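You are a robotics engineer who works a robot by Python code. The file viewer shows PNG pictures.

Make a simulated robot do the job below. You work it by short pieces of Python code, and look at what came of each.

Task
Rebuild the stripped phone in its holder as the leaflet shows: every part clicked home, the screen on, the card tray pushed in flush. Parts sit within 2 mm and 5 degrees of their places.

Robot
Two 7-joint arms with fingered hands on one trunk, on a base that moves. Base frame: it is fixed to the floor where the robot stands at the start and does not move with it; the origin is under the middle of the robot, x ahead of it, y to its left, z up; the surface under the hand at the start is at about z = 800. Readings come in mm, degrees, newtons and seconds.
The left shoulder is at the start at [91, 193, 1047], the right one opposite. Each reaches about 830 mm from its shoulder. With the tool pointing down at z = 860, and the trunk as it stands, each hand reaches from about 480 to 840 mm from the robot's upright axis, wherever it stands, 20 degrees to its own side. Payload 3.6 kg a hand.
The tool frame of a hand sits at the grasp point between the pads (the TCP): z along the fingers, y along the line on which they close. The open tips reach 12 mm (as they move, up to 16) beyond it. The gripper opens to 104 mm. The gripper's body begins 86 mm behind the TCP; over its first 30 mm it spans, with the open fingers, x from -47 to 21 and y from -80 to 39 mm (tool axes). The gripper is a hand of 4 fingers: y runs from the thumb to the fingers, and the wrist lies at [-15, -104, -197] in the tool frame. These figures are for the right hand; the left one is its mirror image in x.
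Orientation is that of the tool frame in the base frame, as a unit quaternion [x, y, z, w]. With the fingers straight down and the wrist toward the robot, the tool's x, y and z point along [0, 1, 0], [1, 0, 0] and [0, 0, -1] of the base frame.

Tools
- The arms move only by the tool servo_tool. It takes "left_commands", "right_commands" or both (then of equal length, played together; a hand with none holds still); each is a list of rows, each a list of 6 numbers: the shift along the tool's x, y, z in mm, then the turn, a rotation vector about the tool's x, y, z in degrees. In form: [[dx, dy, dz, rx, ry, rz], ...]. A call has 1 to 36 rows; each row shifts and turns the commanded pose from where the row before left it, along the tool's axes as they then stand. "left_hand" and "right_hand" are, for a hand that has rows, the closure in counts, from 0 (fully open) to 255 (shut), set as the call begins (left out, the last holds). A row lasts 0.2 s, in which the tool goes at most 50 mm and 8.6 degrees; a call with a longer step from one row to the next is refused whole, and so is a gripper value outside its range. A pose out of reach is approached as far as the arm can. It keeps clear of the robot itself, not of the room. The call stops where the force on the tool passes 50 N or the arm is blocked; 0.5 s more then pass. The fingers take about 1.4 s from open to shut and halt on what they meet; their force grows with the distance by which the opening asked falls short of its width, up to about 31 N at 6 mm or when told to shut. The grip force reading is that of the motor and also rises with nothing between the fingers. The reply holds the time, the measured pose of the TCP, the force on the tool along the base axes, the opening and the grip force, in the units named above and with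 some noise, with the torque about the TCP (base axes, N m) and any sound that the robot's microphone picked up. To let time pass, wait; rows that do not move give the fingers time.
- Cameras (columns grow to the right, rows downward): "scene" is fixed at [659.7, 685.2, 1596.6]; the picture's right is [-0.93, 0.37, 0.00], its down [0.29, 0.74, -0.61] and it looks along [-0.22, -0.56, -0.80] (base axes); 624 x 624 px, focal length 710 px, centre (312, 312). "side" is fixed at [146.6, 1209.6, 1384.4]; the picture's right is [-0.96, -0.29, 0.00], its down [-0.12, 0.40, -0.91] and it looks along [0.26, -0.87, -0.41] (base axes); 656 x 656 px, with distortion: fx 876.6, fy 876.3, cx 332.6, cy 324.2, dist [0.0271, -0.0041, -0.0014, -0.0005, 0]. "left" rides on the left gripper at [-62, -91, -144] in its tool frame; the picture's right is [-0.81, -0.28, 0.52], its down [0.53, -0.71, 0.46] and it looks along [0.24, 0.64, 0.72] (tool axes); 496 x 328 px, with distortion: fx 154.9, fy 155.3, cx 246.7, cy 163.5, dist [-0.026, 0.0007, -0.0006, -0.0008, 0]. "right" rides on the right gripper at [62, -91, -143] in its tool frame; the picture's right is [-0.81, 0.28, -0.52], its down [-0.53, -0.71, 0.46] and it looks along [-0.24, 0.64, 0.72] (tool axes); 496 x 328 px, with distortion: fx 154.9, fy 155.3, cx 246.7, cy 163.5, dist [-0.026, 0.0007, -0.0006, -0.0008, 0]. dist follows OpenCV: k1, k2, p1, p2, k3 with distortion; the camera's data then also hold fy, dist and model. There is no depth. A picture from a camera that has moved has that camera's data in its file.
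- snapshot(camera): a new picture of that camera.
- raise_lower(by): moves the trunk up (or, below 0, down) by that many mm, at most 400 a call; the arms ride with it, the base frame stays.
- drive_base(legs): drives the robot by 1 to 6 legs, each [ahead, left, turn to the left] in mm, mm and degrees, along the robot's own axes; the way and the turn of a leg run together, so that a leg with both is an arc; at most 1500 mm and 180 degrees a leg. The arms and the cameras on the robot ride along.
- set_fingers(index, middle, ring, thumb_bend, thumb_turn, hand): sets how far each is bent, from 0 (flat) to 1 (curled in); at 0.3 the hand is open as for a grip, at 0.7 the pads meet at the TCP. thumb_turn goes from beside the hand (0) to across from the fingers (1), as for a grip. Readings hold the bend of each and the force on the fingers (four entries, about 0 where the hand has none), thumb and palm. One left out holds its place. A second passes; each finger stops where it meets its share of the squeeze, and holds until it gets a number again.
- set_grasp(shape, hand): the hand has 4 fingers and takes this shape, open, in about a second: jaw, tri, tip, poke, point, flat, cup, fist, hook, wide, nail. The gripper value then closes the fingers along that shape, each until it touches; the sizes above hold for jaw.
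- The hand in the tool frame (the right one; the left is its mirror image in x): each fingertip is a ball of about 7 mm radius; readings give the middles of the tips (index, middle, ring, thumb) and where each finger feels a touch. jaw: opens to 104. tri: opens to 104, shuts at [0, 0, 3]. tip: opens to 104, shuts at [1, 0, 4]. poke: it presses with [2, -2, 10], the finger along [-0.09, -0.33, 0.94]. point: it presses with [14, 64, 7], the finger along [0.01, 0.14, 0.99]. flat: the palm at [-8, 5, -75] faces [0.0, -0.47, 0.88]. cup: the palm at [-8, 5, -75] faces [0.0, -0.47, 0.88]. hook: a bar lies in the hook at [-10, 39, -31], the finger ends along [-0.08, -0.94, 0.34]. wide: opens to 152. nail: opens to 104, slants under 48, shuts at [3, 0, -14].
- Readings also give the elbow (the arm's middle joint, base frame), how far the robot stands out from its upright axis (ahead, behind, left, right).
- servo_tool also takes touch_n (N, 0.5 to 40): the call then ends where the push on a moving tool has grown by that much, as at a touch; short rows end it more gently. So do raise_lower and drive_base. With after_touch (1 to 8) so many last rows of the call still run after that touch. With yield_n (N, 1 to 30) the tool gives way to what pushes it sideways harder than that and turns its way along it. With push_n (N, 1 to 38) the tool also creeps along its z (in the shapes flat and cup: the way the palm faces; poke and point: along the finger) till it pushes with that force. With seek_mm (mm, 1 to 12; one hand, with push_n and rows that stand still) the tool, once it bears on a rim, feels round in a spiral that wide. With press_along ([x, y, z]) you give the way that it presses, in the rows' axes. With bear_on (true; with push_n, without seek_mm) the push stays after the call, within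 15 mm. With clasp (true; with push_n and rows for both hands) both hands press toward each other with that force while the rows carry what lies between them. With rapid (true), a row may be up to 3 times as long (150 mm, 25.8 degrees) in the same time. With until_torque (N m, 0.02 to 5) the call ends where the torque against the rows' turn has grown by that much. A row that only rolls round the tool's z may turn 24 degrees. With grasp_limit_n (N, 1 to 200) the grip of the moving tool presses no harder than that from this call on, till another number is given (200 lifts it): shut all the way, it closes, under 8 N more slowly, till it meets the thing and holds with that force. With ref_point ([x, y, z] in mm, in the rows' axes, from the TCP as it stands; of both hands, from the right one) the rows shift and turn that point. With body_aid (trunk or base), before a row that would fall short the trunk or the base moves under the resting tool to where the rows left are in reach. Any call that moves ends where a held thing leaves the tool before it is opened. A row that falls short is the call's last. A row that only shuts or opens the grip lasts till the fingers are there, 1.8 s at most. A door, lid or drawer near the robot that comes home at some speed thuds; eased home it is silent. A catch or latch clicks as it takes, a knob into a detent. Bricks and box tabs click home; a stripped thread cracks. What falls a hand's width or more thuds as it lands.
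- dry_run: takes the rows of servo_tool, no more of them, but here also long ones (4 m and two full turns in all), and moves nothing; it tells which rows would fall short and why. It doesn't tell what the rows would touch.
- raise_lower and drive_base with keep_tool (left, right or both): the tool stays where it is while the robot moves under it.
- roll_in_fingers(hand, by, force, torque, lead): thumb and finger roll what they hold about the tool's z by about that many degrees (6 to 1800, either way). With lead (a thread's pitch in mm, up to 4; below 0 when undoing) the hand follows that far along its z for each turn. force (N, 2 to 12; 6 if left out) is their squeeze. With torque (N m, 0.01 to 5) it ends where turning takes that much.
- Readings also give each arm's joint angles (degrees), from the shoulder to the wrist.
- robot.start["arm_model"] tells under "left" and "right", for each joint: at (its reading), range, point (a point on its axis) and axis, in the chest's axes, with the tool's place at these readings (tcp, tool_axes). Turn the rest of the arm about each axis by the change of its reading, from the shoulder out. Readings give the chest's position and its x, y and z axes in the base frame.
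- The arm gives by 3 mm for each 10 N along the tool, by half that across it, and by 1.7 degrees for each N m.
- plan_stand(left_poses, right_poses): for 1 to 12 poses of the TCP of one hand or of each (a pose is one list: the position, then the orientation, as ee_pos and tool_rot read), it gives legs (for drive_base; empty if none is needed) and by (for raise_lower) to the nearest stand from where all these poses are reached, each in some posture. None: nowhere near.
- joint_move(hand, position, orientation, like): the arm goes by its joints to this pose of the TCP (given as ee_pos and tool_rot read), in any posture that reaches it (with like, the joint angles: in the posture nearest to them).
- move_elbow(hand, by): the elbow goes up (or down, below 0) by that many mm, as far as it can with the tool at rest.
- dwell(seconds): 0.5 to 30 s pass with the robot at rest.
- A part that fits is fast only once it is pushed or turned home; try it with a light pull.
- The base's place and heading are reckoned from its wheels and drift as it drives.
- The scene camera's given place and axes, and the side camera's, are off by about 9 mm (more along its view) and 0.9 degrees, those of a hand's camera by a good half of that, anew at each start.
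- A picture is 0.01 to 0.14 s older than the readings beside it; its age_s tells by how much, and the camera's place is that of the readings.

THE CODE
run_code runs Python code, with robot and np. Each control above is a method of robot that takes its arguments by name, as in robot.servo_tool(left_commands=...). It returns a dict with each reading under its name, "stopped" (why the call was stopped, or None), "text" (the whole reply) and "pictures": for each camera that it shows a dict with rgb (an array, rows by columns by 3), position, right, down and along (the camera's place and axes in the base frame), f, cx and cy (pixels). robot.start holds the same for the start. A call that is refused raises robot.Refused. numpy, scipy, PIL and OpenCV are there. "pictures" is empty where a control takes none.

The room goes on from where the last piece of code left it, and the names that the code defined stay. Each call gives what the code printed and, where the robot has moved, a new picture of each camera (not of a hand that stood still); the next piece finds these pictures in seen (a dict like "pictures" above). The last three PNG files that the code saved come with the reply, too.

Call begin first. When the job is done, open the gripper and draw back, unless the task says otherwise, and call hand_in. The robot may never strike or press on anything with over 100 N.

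Request:
begin()

```text
The code runs in /workdir/runs/start0.
time: 0.0
left_ee_pos: [436.2, 385.3, 1143.9]
left_tool_rot: [0.707, 0.707, 0.0, 0.0]
left_wrist_force: [0.1, 0.4, 0.4]
left_wrist_torque: [-0.02, -0.01, 0.0]
left_width: 104.0
left_grasp_force: 0.1
left_shape: jaw
left_bend: [0.3, 0.3, 0.3, 0.3, 0.97]
left_finger forces: [0.0, 0.0, 0.0, 0.0, 0.0, 0.1]
left_fingertips: [[-6.9, 58.5, 3.2], [10.5, 59.0, 4.0], [27.4, 59.5, 0.4], [-0.3, -59.6, 1.7]]
left_joint angles: [138.3, 71.0, -42.7, 99.3, 85.9, -115.2, 24.2]
left_elbow: [206.6, 481.8, 1094.8]
right_ee_pos: [419.8, 5.3, 1079.6]
right_tool_rot: [0.708, 0.706, 0.0, 0.0]
right_wrist_force: [-0.1, -0.7, -0.5]
right_wrist_torque: [0.01, 0.0, 0.02]
right_width: 103.5
right_grasp_force: 0.0
right_shape: jaw
right_bend: [0.3, 0.3, 0.3, 0.3, 0.97]
right_finger forces: [0.0, 0.0, 0.1, 0.1, 0.0, 0.0]
right_fingertips: [[6.2, 58.2, 3.4], [-10.5, 59.4, 4.2], [-28.7, 59.4, -0.4], [-0.1, -58.9, 1.5]]
right_joint angles: [146.4, 19.6, -63.5, 115.6, 84.5, -115.2, 91.4]
right_elbow: [369.1, -273.3, 1166.9]
trunk travel left (down, up): [-275.0, 261.0]
robot x, y, heading: [2.1, 0.8, 0.0]
stands out: [512.0, 288.0, 551.0, 339.0]
chest position: [76.4, 0.0, 1058.1]
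chest axes: [[0.8142, 0.0, -0.5806], [0.0, 1.0, 0.0], [0.5806, 0.0, 0.8142]]
at 0 s; pictures: scene, right, left, side
```

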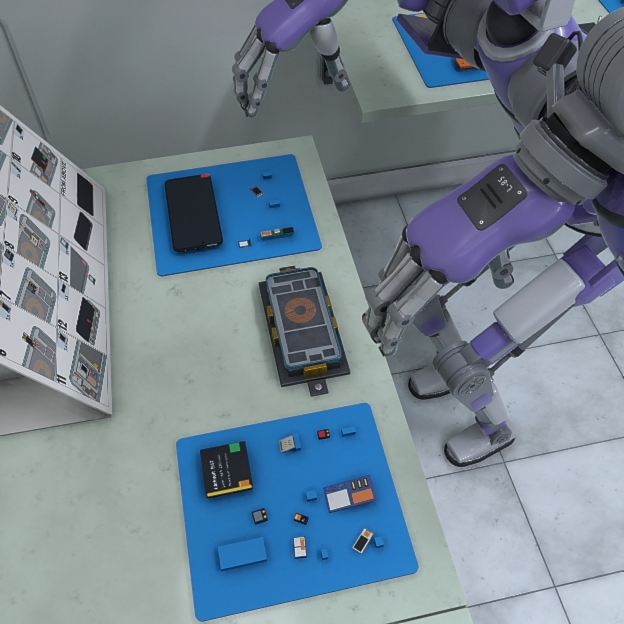

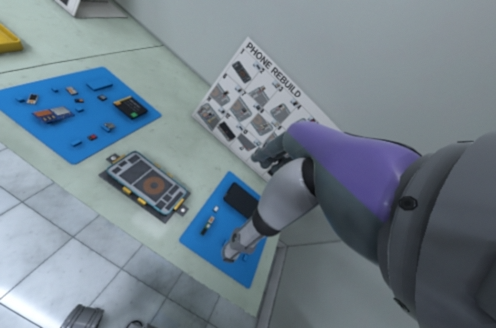

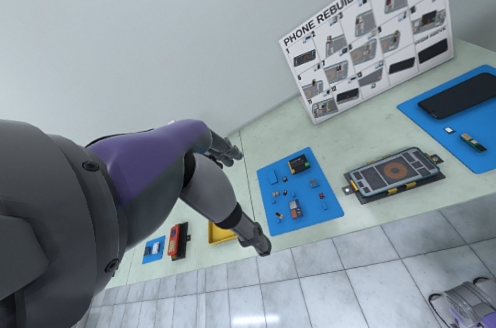

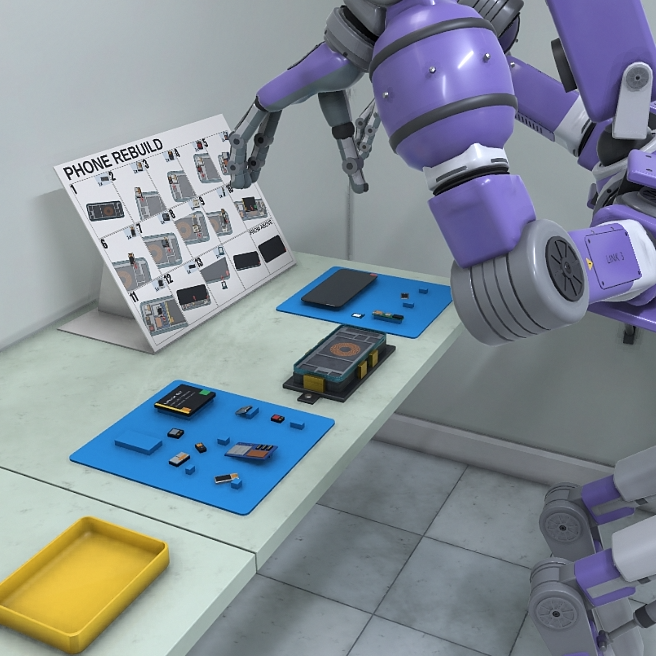

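```python
import numpy as np, cv2, json, time
from PIL import Image
print(robot.start.keys())
for k,v in robot.start['pictures'].items():
    print(k,{a:(b if a!='rgb' else b.shape) for a,b in v.items()})
print(robot.start['arm_model'])
print(dir(robot))
def crop(p,x0,y0,x1,y1,s,name):
    im=p['rgb'] if isinstance(p,dict) else p
    c=cv2.resize(im[y0:y1,x0:x1],None,fx=s,fy=s,interpolation=cv2.INTER_CUBIC)
    Image.fromarray(c).save(name)
P=robot.start['pictures']
crop(P['side'],40,100,310,360,4,'a.png')
crop(P['scene'],160,390,430,624,4,'b.png')
crop(P['scene'],130,140,380,410,4,'c.png')
```

```text
dict_keys(['stopped', 'text', 'time', 'left_ee_pos', 'left_tool_rot', 'left_wrist_force', 'left_wrist_torque', 'left_width', 'left_grasp_force', 'left_shape', 'left_bend', 'left_finger forces', 'left_fingertips', 'left_joint angles', 'left_elbow', 'right_ee_pos', 'right_tool_rot', 'right_wrist_force', 'right_wrist_torque', 'right_width', 'right_grasp_force', 'right_shape', 'right_bend', 'right_finger forces', 'right_fingertips', 'right_joint angles', 'right_elbow', 'trunk travel left (down, up)', 'robot x, y, heading', 'stands out', 'chest position', 'chest axes', 'pictures', 'arm_model'])
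scene {'position': array([ 659.7,  685.2, 1596.6]), 'right': array([-0.9309,  0.3652,  0.    ]), 'down': array([ 0.2907,  0.7411, -0.6051]), 'along': array([-0.221 , -0.5634, -0.7961]), 'f': 710.4, 'cx': 312.0, 'cy': 312.0, 'age_s': 0.109, 'rgb': (624, 624, 3)}
right {'position': array([ 329.6,   66.2, 1223.8]), 'right': array([ 0.2737, -0.8112,  0.5167]), 'down': array([-0.7146, -0.5311, -0.4553]), 'along': array([ 0.6438, -0.2447, -0.7251]), 'f': 154.9, 'cx': 246.7, 'cy': 163.5, 'fy': 155.3, 'dist': array([-0.026 ,  0.0007, -0.0006, -0.0008,  0.    ]), 'model': 'radial', 'age_s': 0.018, 'rgb': (328, 496, 3)}
left {'position': array([ 345.1,  321.3, 1288. ]), 'right': array([-0.2751, -0.8106, -0.5171]), 'down': array([-0.714 ,  0.5324, -0.4547]), 'along': array([ 0.6439,  0.2441, -0.7251]), 'f': 154.9, 'cx': 246.7, 'cy': 163.5, 'fy': 155.3, 'dist': array([-0.026 ,  0.0007, -0.0006, -0.0008,  0.    ]), 'model': 'radial', 'age_s': 0.019, 'rgb': (328, 496, 3)}
side {'position': array([ 146.6, 1209.6, 1384.4]), 'right': array([-0.958 , -0.2868,  0.    ]), 'down': array([-0.1187,  0.3963, -0.9104]), 'along': array([ 0.2611, -0.8722, -0.4137]), 'f': 876.6, 'cx': 332.6, 'cy': 324.2, 'fy': 876.3, 'dist': array([ 0.0271, -0.0041, -0.0014, -0.0005,  0.    ]), 'model': 'radial', 'age_s': 0.061, 'rgb': (656, 656, 3)}
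{'left': {'at': [138.34, 70.97, -42.67, 99.28, 85.86, -115.17, 24.21], 'range': [[-66.0, 170.0], [-23.0, 147.0], [-147.0, 147.0], [2.0, 144.0], [-164.0, 164.0], [-115.0, 115.0], [-172.0, 172.0]], 'point': [[20.0, 124.6, 0.0], [20.0, 192.6, 0.0], [40.3, 281.1, 22.8], [84.0, 481.1, 104.2], [75.2, 473.1, 200.1], [44.5, 400.6, 379.4], [97.0, 400.6, 362.9]], 'axis': [[0.0, -1.0, 0.0], [-0.7471, 0.0, 0.6647], [-0.2167, -0.9454, -0.2436], [0.9684, -0.2397, 0.0688], [0.1567, 0.3705, -0.9155], [-0.1236, -0.9123, -0.3904], [-0.9535, 0.0002, 0.3013]], 'slides': [False, False, False, False, False, False, False], 'tcp': [244.0, 385.5, 279.4], 'tool_axes': [[0.0, 1.0, -0.0006], [0.8145, 0.0004, 0.5802], [0.5802, -0.0005, -0.8145]]}, 'right': {'at': [146.37, 19.56, -63.5, 115.63, 84.51, -115.16, 91.36], 'range': [[-66.0, 170.0], [-23.0, 147.0], [-147.0, 147.0], [2.0, 144.0], [-164.0, 164.0], [-115.0, 115.0], [-172.0, 172.0]], 'point': [[20.0, -124.6, 0.0], [20.0, -192.6, 0.0], [68.8, -223.9, 73.4], [176.8, -272.5, 259.3], [150.1, -187.2, 296.1], [69.6, -9.9, 317.4], [122.0, -10.0, 300.8]], 'axis': [[0.0, -1.0, 0.0], [0.8326, 0.0, -0.5538], [0.5219, -0.3348, 0.7846], [-0.8279, -0.4204, 0.3713], [-0.4111, 0.9051, 0.1083], [0.3007, 0.0225, 0.9534], [0.9537, -0.0007, -0.3008]], 'slides': [False, False, False, False, False, False, False], 'tcp': [269.2, 4.9, 217.4], 'tool_axes': [[0.001, 1.0, 0.0009], [0.8142, -0.0014, 0.5806], [0.5806, 0.0002, -0.8142]]}}
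['Refused', '__class__', '__delattr__', '__dict__', '__dir__', '__doc__', '__eq__', '__firstlineno__', '__format__', '__ge__', '__getattr__', '__getattribute__', '__getstate__', '__gt__', '__hash__', '__init__', '__init_subclass__', '__le__', '__lt__', '__module__', '__ne__', '__new__', '__reduce__', '__reduce_ex__', '__repr__', '__setattr__', '__sizeof__', '__static_attributes__', '__str__', '__subclasshook__', '__weakref__', '_answer', '_n', 'start']
at 0 s; pictures: a.png, b.png, c.png
```

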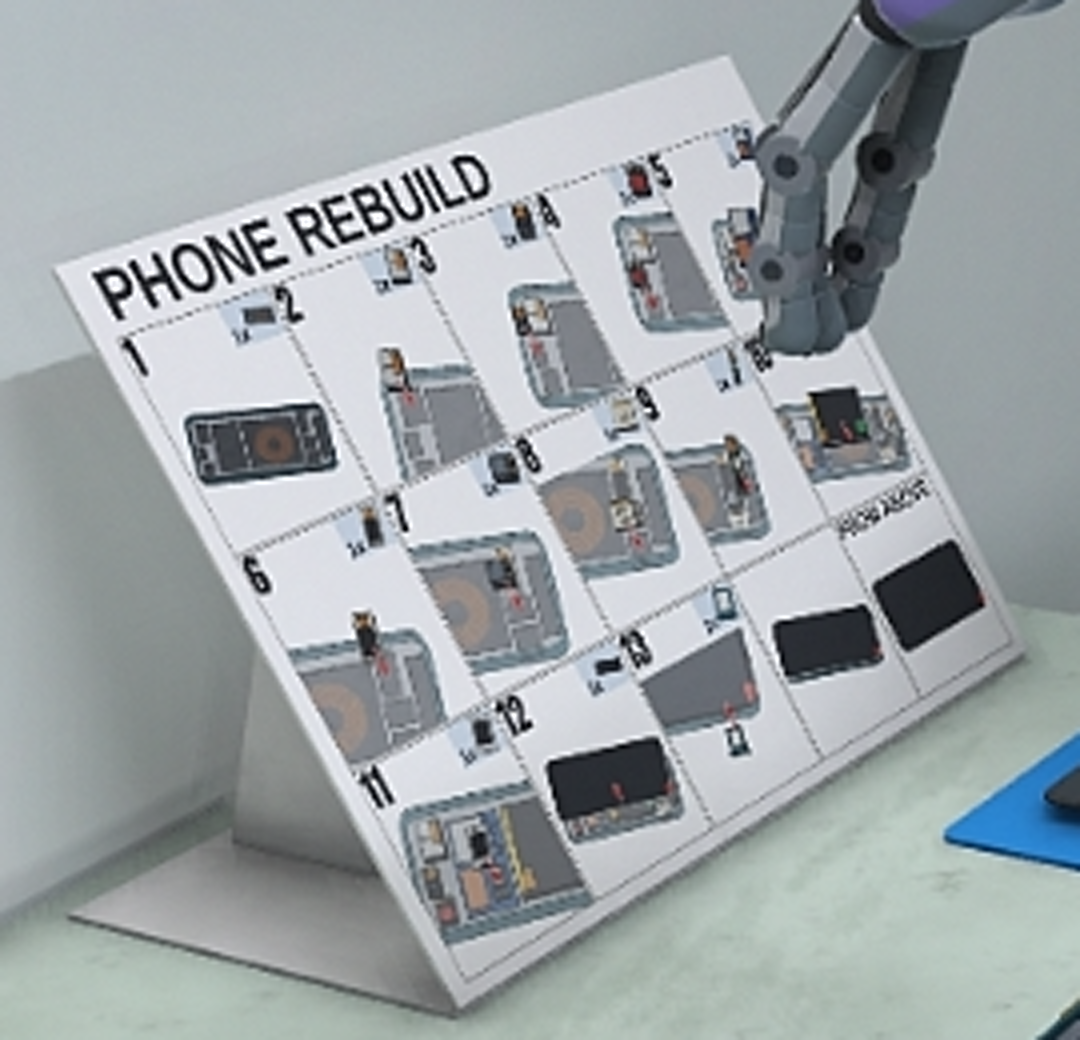

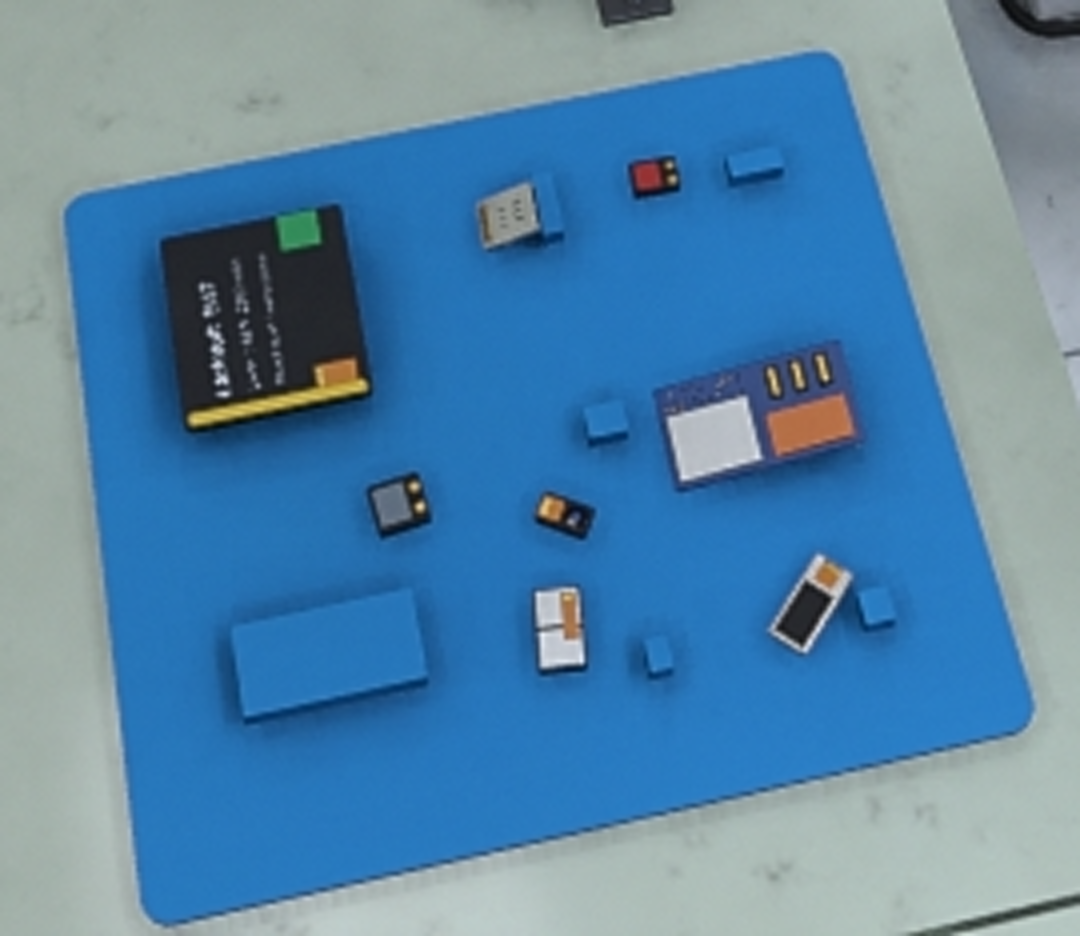

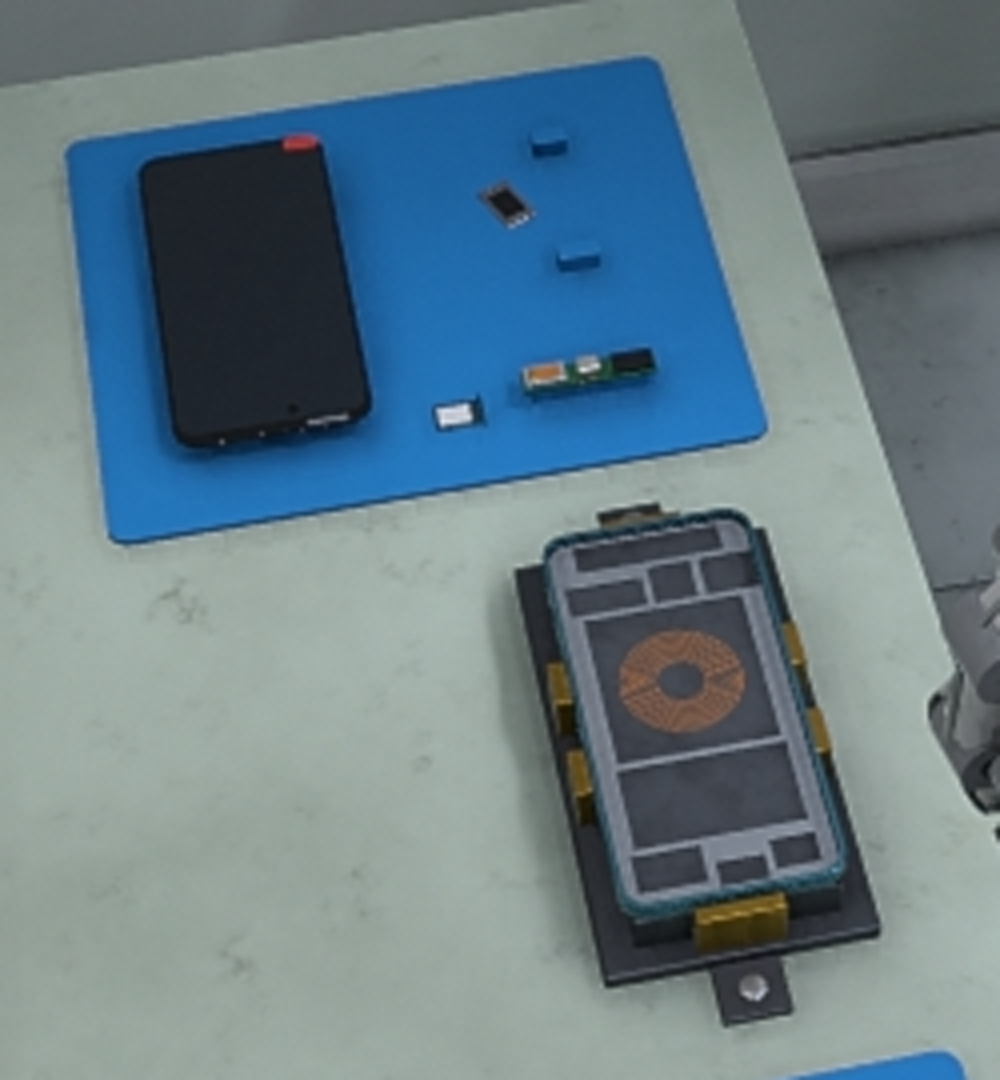

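```python
from scipy.spatial.transform import Rotation as Rot
from PIL import ImageDraw
def camK(c):
    K=np.array([[c['f'],0,c['cx']],[0,c.get('fy',c['f']),c['cy']],[0,0,1.]])
    d=np.array(c.get('dist',np.zeros(5)),float)
    R=np.array([c['right'],c['down'],c['along']],float)
    return K,d,R,np.array(c['position'],float)
def proj(c,Pw):
    K,d,R,t=camK(c)
    Pw=np.asarray(Pw,float); sh=Pw.shape[:-1]
    X=(Pw.reshape(-1,3)-t)@R.T
    z=np.where(X[:,2]>1e-3,X[:,2],np.nan)
    x=X[:,0]/z;y=X[:,1]/z
    r2=x*x+y*y
    r2=np.where(r2<7,r2,np.nan)
    k=1+d[0]*r2+d[1]*r2**2+d[4]*r2**3
    xd=x*k+2*d[2]*x*y+d[3]*(r2+2*x*x); yd=y*k+d[2]*(r2+2*y*y)+2*d[3]*x*y
    return np.stack([K[0,0]*xd+K[0,2],K[1,1]*yd+K[1,2]],-1).reshape(sh+(2,))
def ray(c,u,v):
    K,d,R,t=camK(c)
    xd=(u-K[0,2])/K[0,0]; yd=(v-K[1,2])/K[1,1]
    x,y=xd,yd
    for i in range(30):
        r2=x*x+y*y;k=1+d[0]*r2+d[1]*r2**2+d[4]*r2**3
        x=(xd-(2*d[2]*x*y+d[3]*(r2+2*x*x)))/k; y=(yd-(d[2]*(r2+2*y*y)+2*d[3]*x*y))/k
    w=R.T@np.array([x,y,1.]); return t,w/np.linalg.norm(w)
def onz(c,u,v,z):
    t,w=ray(c,u,v); return t+w*(z-t[2])/w[2]
def tri(obs):
    A=np.zeros((3,3));b=np.zeros(3);L=[]
    for c,u,v in obs:
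        t,w=ray(c,u,v);M=np.eye(3)-np.outer(w,w);A+=M;b+=M@t;L.append((M,t))
    p=np.linalg.solve(A,b)
    return p,[round(float(np.linalg.norm(M@(p-t))),2) for M,t in L]
def warp(c,O,U,V,w,h,interp=cv2.INTER_CUBIC):
    jj,ii=np.meshgrid(np.arange(w),np.arange(h))
    Pw=np.asarray(O,float)+jj[...,None]*np.asarray(U,float)+ii[...,None]*np.asarray(V,float)
    uv=np.nan_to_num(proj(c,Pw),nan=-100).astype(np.float32)
    return cv2.remap(c['rgb'],uv[...,0],uv[...,1],interp)
def ortho(c,x0,x1,y0,y1,z,s,grid=None,name=None):
    # picture up=+x, left=+y
    w=int((y1-y0)*s);h=int((x1-x0)*s)
    im=warp(c,[x1,y1,z],[0,-1/s,0],[-1/s,0,0],w,h)
    I=Image.fromarray(im)
    if grid:
        D=ImageDraw.Draw(I,'RGBA')
        for x in np.arange(np.ceil(x0/grid)*grid,x1,grid):
            D.line([(0,(x1-x)*s),(w,(x1-x)*s)],fill=(255,255,0,70));D.text((2,(x1-x)*s),'%g'%x,fill=(255,0,0,255))
        for y in np.arange(np.ceil(y0/grid)*grid,y1,grid):
            D.line([((y1-y)*s,0),((y1-y)*s,h)],fill=(255,255,0,70));D.text(((y1-y)*s+2,2),'%g'%y,fill=(255,0,0,255))
    if name: I.save(name)
    return np.array(I)
np.set_printoptions(precision=2,suppress=True,linewidth=150)
S,D_=P['scene'],P['side']
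for a,b in [((370,403),(337,421)),((418,572),(247,517)),((197,621),(67,459)),((176,439),(177,379)),((158,275),(275,309)),((111,414),(155,353)),((318,387),(309,397))]:
    print(tri([(S,*a),(D_,*b)]))
ortho(S,330,900,-250,620,800,1.4,50,'a.png');
ortho(D_,330,900,-250,620,800,1.4,50,'b.png');
```

```text
(array([421.3 , 286.  , 808.39]), [4.65, 4.65])
(array([459.18, 497.64, 804.15]), [3.74, 3.74])
(array([699.52, 460.85, 810.96]), [2.48, 2.48])
(array([663.87, 246.93, 812.27]), [5.1, 5.1])
(array([619.38, -21.48, 810.24]), [6.67, 6.67])
(array([730.39, 183.34, 812.6 ]), [5.57, 5.57])
(array([474.15, 240.37, 810.13]), [5.18, 5.18])
at 0 s; pictures: a.png, b.png
```

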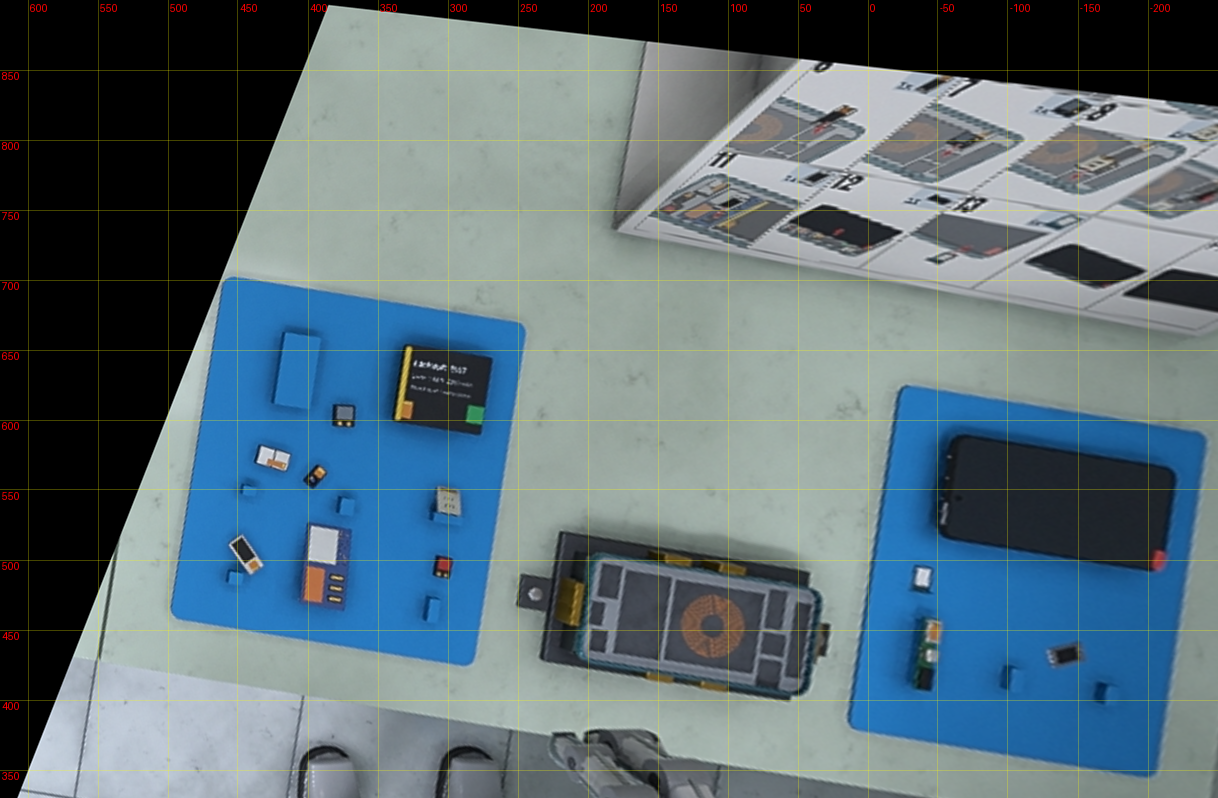

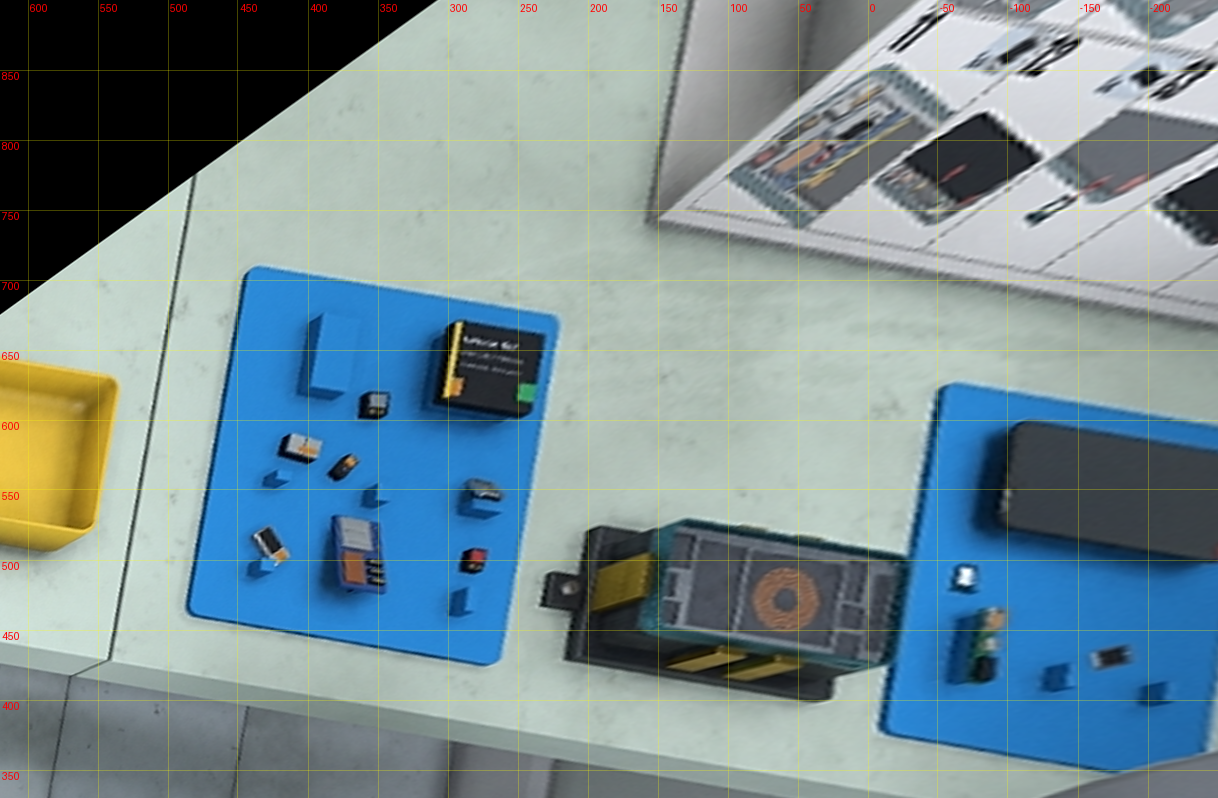

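```python
Rr,Ll=P['right'],P['left']
crop(Rr,180,20,340,200,6,'a.png');crop(Ll,270,0,470,140,5,'b.png')
TL=tri([(D_,54,167),(Rr,248,37),(Ll,279,41)]);BL=tri([(D_,155,353),(Rr,193,116),(Ll,315,124),(S,111,414)]);BR=tri([(D_,297,264),(S,105,190),(Ll,454,56)])
print(TL,BL,BR)
TL,BL,BR=TL[0],BL[0],BR[0]
print(np.linalg.norm(TL-BL),np.linalg.norm(BR-BL))
src=np.float32([[53.5,166.5],[221.5,113.5],[296.5,263.5],[155,352.5]]);dst=np.float32([[0,0],[1400,0],[1400,1000],[0,1000]])
H=cv2.getPerspectiveTransform(src,dst)
Image.fromarray(cv2.warpPerspective(D_['rgb'],H,(1400,1000),flags=cv2.INTER_CUBIC)).save('c.png')
```

```text
(array([ 875.66,  152.8 , 1072.11]), [2.58, 3.81, 5.49]) (array([736.08, 178.3 , 813.09]), [7.92, 6.43, 6.27, 8.3]) (array([ 655.66, -216.89,  819.61]), [13.22, 6.53, 9.45])
295.33983509474496 403.34206968688557
at 0 s; pictures: a.png, b.png, c.png
```

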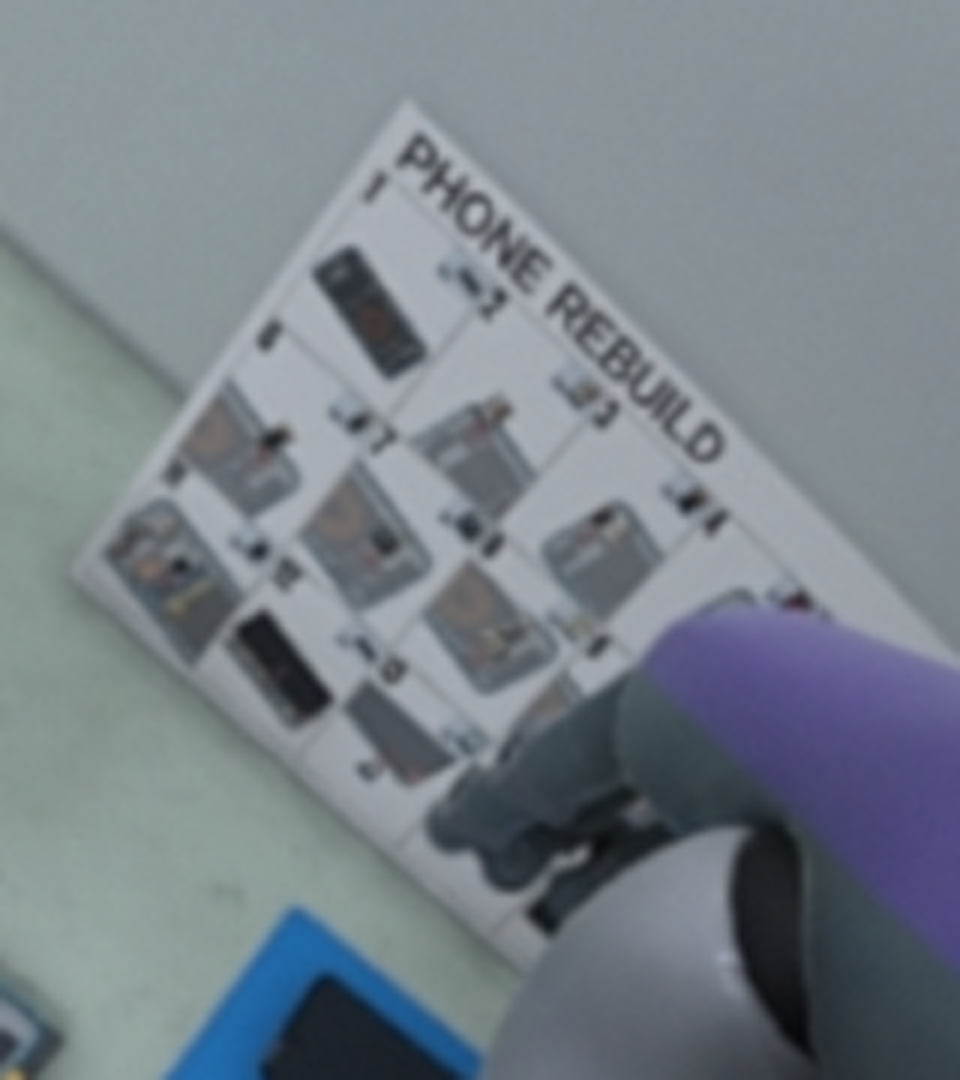

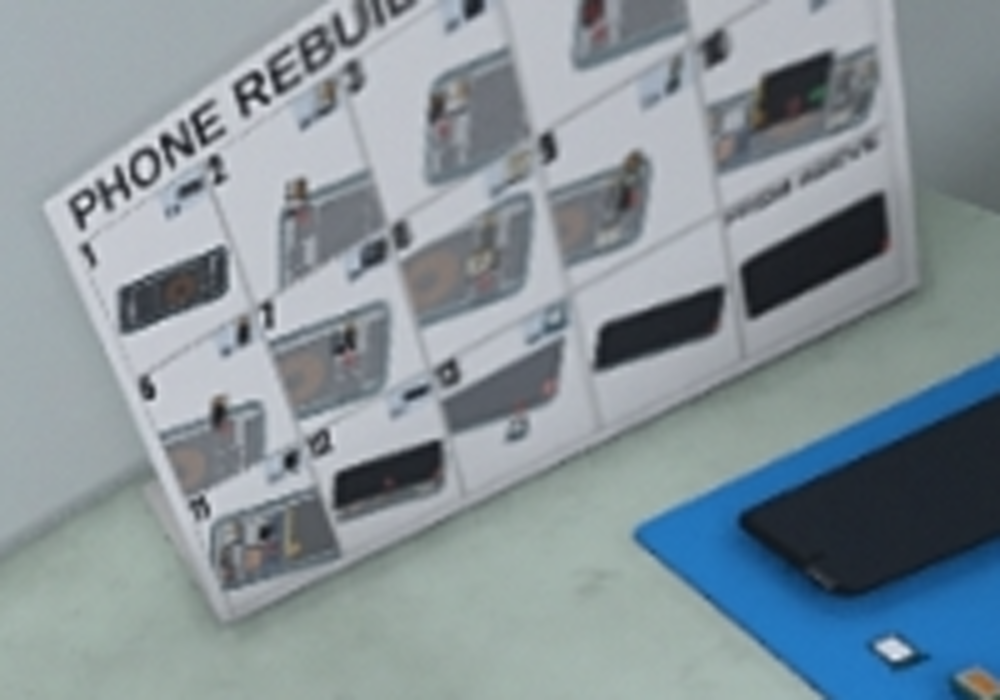

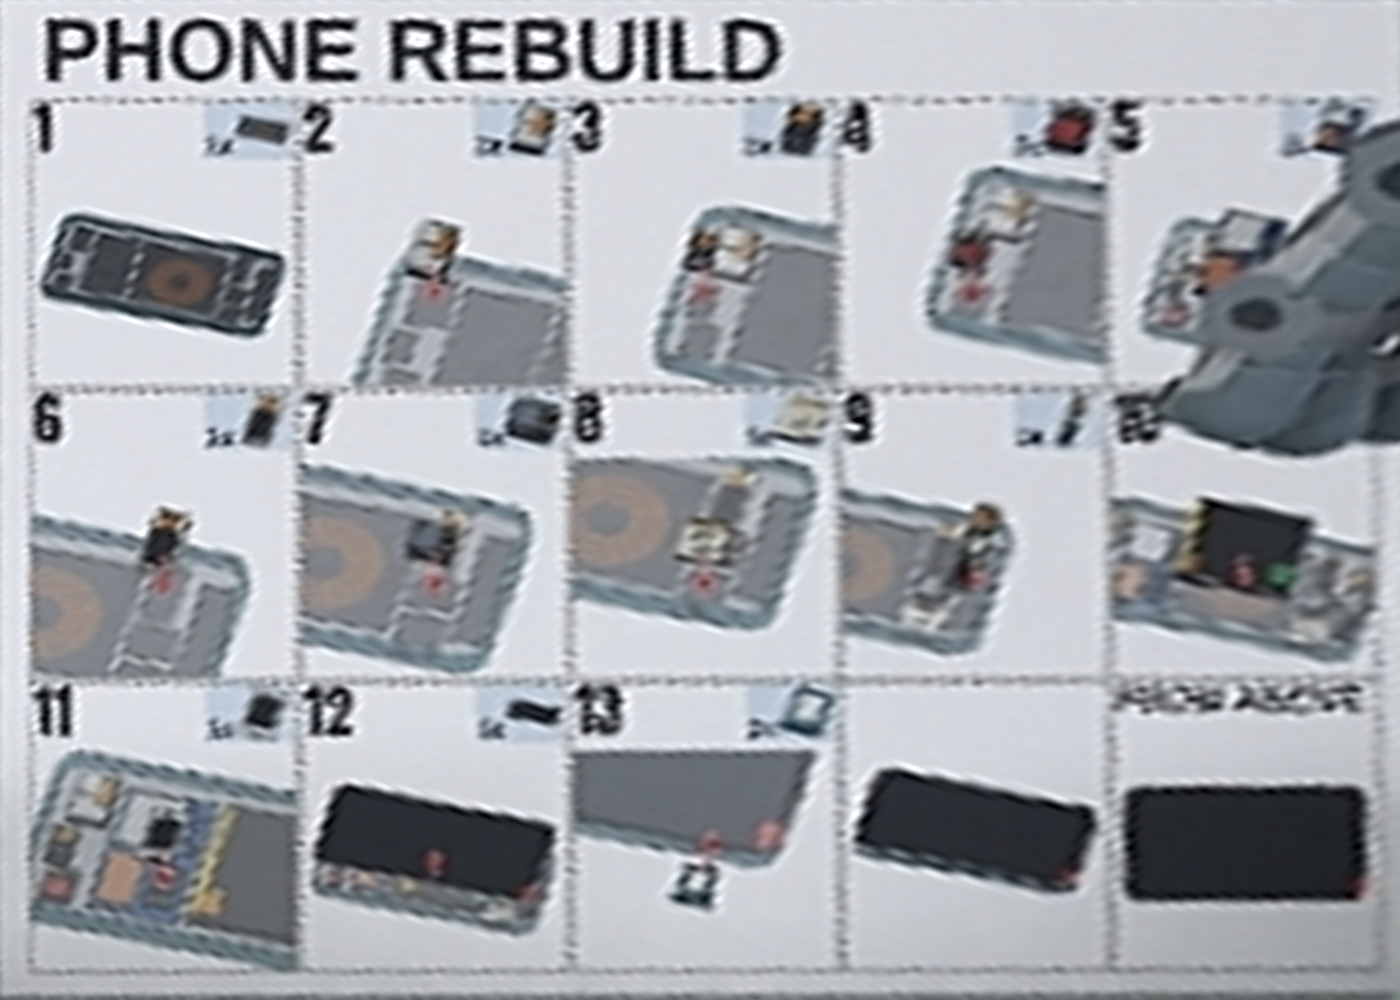

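```python
import pickle
ST=dict(robot.start)
LOG=[]
def upd(r):
    global ST
    for k,v in r.items():
        if k!='pictures': ST[k]=v
    return r
def pose(h): return np.array(ST[h+'_ee_pos'],float),Rot.from_quat(ST[h+'_tool_rot'])
R0=Rot.from_matrix(np.array([[0,1,0],[1,0,0],[0,0,-1.]]).T)
def Rz(a): return Rot.from_euler('z',a,degrees=True)
def Rd(yaw): return Rz(yaw)*R0
def mkrows(p0,r0,p1,r1,step=40,astep=7,nmin=1):
    dv=(r0.inv()*r1).as_rotvec()
    n=max(nmin,int(np.ceil(np.linalg.norm(p1-p0)/step)),int(np.ceil(np.degrees(np.linalg.norm(dv))/astep)))
    rows=[];r=r0
    for i in range(n):
        rows.append(list(r.inv().apply((p1-p0)/n))+list(np.degrees(dv/n)))
        r=r*Rot.from_rotvec(dv/n)
    return [[float(x) for x in a] for a in rows]
def dry(h,wps):
    p,r=pose(h);rows=[]
    for p1,r1 in wps:
        p1=np.array(p1,float);rows+=mkrows(p,r,p1,r1,400,60);p,r=p1,r1
    o=robot.dry_run(**{h+'_commands':rows})
    return o
o=dry('left',[([470,190,900],Rd(-9)),([470,190,835],Rd(-9))])
print(o.keys());print(o['text'])
o=dry('left',[([430,60,900],Rd(-9)),([430,60,835],Rd(-9))]);print(o['text'])
o=dry('left',[([430,60,900],Rd(-99)),([430,60,835],Rd(-99))]);print(o['text'])
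o=dry('right',[([430,60,900],Rd(-9)),([430,60,835],Rd(-9))]);print(o['text'])
o=dry('right',[([430,60,900],Rd(81)),([430,60,835],Rd(81))]);print(o['text'])
o=robot.snapshot(camera='left');print(o.keys(),o['text'])
```

```text
dict_keys(['stopped', 'text', 'every row is in reach', 'left fingertips at the last pose, as now bent (base frame)', 'pictures'])
every row is in reach
left fingertips at the last pose, as now bent (base frame): [[526.0, 175.0, 832.0], [529.0, 192.0, 831.0], [533.0, 208.0, 835.0], [411.0, 199.0, 833.0]]
every row is in reach
left fingertips at the last pose, as now bent (base frame): [[486.0, 45.0, 832.0], [489.0, 62.0, 831.0], [493.0, 78.0, 835.0], [371.0, 69.0, 833.0]]
every row is in reach
left fingertips at the last pose, as now bent (base frame): [[414.0, 4.0, 832.0], [431.0, 0.0, 831.0], [448.0, -4.0, 835.0], [439.0, 118.0, 833.0]]
every row is in reach
right fingertips at the last pose, as now bent (base frame): [[488.0, 57.0, 832.0], [487.0, 40.0, 831.0], [484.0, 23.0, 835.0], [372.0, 69.0, 833.0]]
every row is in reach
right fingertips at the last pose, as now bent (base frame): [[433.0, 118.0, 832.0], [450.0, 116.0, 831.0], [467.0, 114.0, 835.0], [421.0, 1.0, 833.0]]
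dict_keys(['stopped', 'text', 'taken', 'pictures']) taken
at 0 s; pictures: scene, side
```

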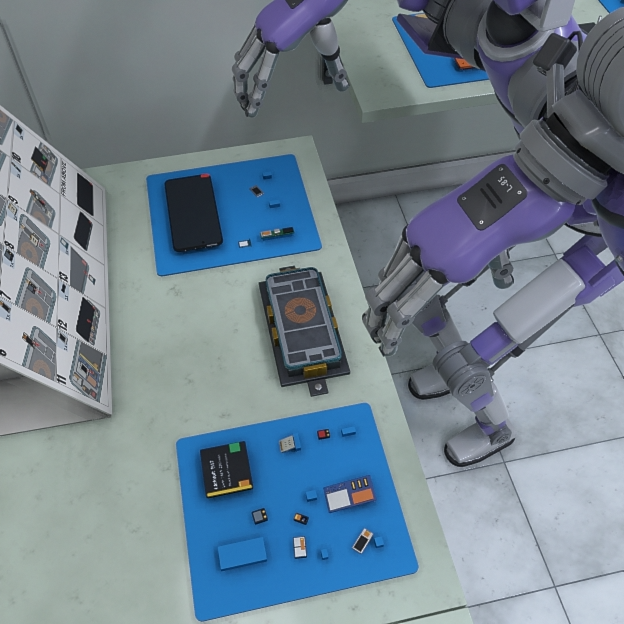

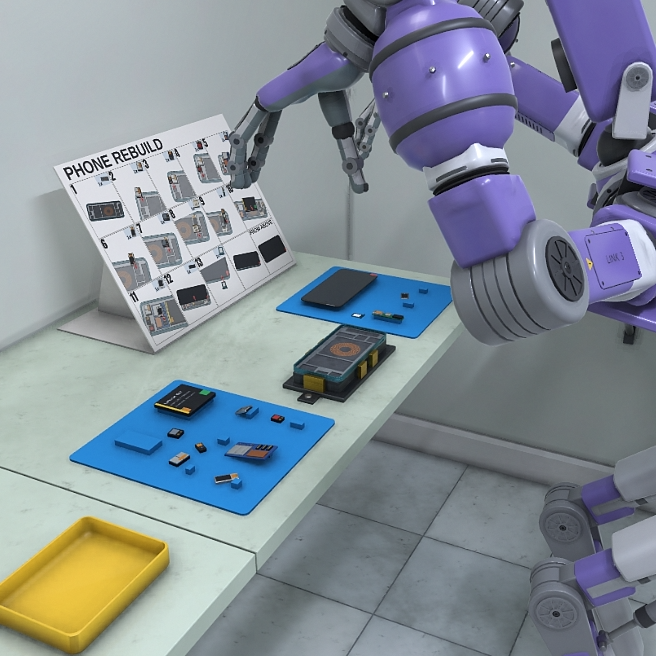

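```python
def brief(r,h):
    s=f"t={r['time']} stop={r['stopped']} pos={np.round(r[h+'_ee_pos'],1)} F={r[h+'_wrist_force']} w={r[h+'_width']} gf={r[h+'_grasp_force']}"
    ex=[k for k in r if k not in robot.start and k!='pictures']
    for k in ex: s+=f" | {k}: {r[k]}"
    return s
def servo(h,rows,hand=None,v=True,**kw):
    a={h+'_commands':rows}
    if hand is not None: a[h+'_hand']=int(hand)
    r=upd(robot.servo_tool(**a,**kw))
    if v: print(brief(r,h))
    return r
def goto(h,p1,r1=None,step=35,astep=7,v=True,chk=True,hold=0,**kw):
    p,r=pose(h);p1=np.array(p1,float)
    if r1 is None: r1=r
    rows=mkrows(p,r,p1,r1,step,astep)+[[0]*6]*hold
    if chk and len(rows)<=36:
        o=robot.dry_run(**{h+'_commands':rows})
        if not o['text'].startswith('every row is in reach'):
            print('DRY:',o['text']);raise RuntimeError('unreachable')
    while rows:
        o=servo(h,rows[:36],v=v,**kw);rows=rows[36:]
        if o['stopped']: break
    return o
VIEWS=[]
def snap(cam,n=1,tag=''):
    ims=[];cs=[]
    for i in range(n):
        c=robot.snapshot(camera=cam)['pictures'][cam];ims.append(c['rgb'].astype(np.float32));cs.append(c)
    c=dict(cs[-1]);c['rgbf']=np.mean(ims,0);c['rgb']=np.clip(c['rgbf']+.5,0,255).astype(np.uint8)
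    for k in ['position','right','down','along']: c[k]=np.mean([x[k] for x in cs],0)
    c['cam']=cam;c['tag']=tag;c['sd']=np.std([x['position'] for x in cs],0);c['id']=len(VIEWS)
    if cam in('left','right'): c['tp'],c['tr']=pose(cam)
    VIEWS.append(c);return c
goto('right',[420,-220,1060],Rd(0))
goto('left',[500,330,1050],Rd(-9))
o=goto('left',[500,230,920],Rd(-9))
print(o['text'])
t=time.time();c=snap('left',4);print(time.time()-t,c['sd'])
crop(c,0,0,496,328,3,'a.png')
```

```text
t=1.9 stop=None pos=[ 419.  -221.  1060.1] F=[-0.3, 1.1, 0.4] w=103.5 gf=0.1 | right joints allow a turn about the tool's z of: [40.0, -150.0]
t=3.3 stop=None pos=[ 500.6  331.7 1049.1] F=[-0.1, -0.3, 0.9] w=104.0 gf=0.0 | left joints allow a turn about the tool's z of: [90.0, -80.0]
t=4.7 stop=None pos=[498.7 228.5 921. ] F=[-0.4, -0.2, 0.5] w=104.0 gf=0.0 | left joints allow a turn about the tool's z of: [200.0, -140.0]
time: 4.7
left_ee_pos: [498.7, 228.5, 921.0]
left_tool_rot: [0.762, 0.647, 0.0, 0.0]
left_wrist_force: [-0.4, -0.2, 0.5]
left_wrist_torque: [0.01, 0.02, -0.03]
left_width: 104.0
left_grasp_force: 0.0
left_shape: jaw
left_bend: [0.3, 0.3, 0.3, 0.3, 0.97]
left_finger forces: [0.0, 0.0, 0.1, 0.0, 0.0, 0.0]
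left_fingertips: [[-6.9, 58.5, 3.2], [10.5, 59.0, 4.0], [27.4, 59.5, 0.4], [-0.3, -59.6, 1.7]]
left_joint angles: [113.6, 69.5, -61.0, 126.7, 70.5, -81.0, 46.1]
left_elbow: [224.0, 476.9, 1033.1]
right_ee_pos: [418.7, -220.8, 1059.7]
right_tool_rot: [0.708, 0.706, 0.0, 0.0]
right_wrist_force: [-1.1, -0.4, 0.1]
right_wrist_torque: [0.0, -0.02, -0.02]
right_width: 103.5
right_grasp_force: 0.1
right_shape: jaw
right_bend: [0.3, 0.3, 0.3, 0.3, 0.97]
right_finger forces: [0.0, 0.0, 0.1, 0.0, 0.0, 0.1]
right_fingertips: [[6.2, 58.2, 3.4], [-10.5, 59.4, 4.2], [-28.7, 59.4, -0.4], [-0.1, -58.9, 1.5]]
right_joint angles: [147.0, 66.8, -65.0, 129.4, 92.1, -102.2, 61.6]
right_elbow: [224.8, -467.4, 1114.6]
left joints allow a turn about the tool's z of: [200.0, -140.0]
trunk travel left (down, up): [-275.0, 261.0]
robot x, y, heading: [2.1, 0.8, 0.0]
stands out: [576.0, 288.0, 547.0, 539.0]
chest position: [75.8, 0.6, 1058.4]
chest axes: [[0.8139, 0.0, -0.5809], [0.0, 1.0, 0.0], [0.5809, 0.0, 0.8139]]
1.8253757953643799 [0. 0. 0.]
at 5 s; pictures: scene, right, left, side, a.png
```

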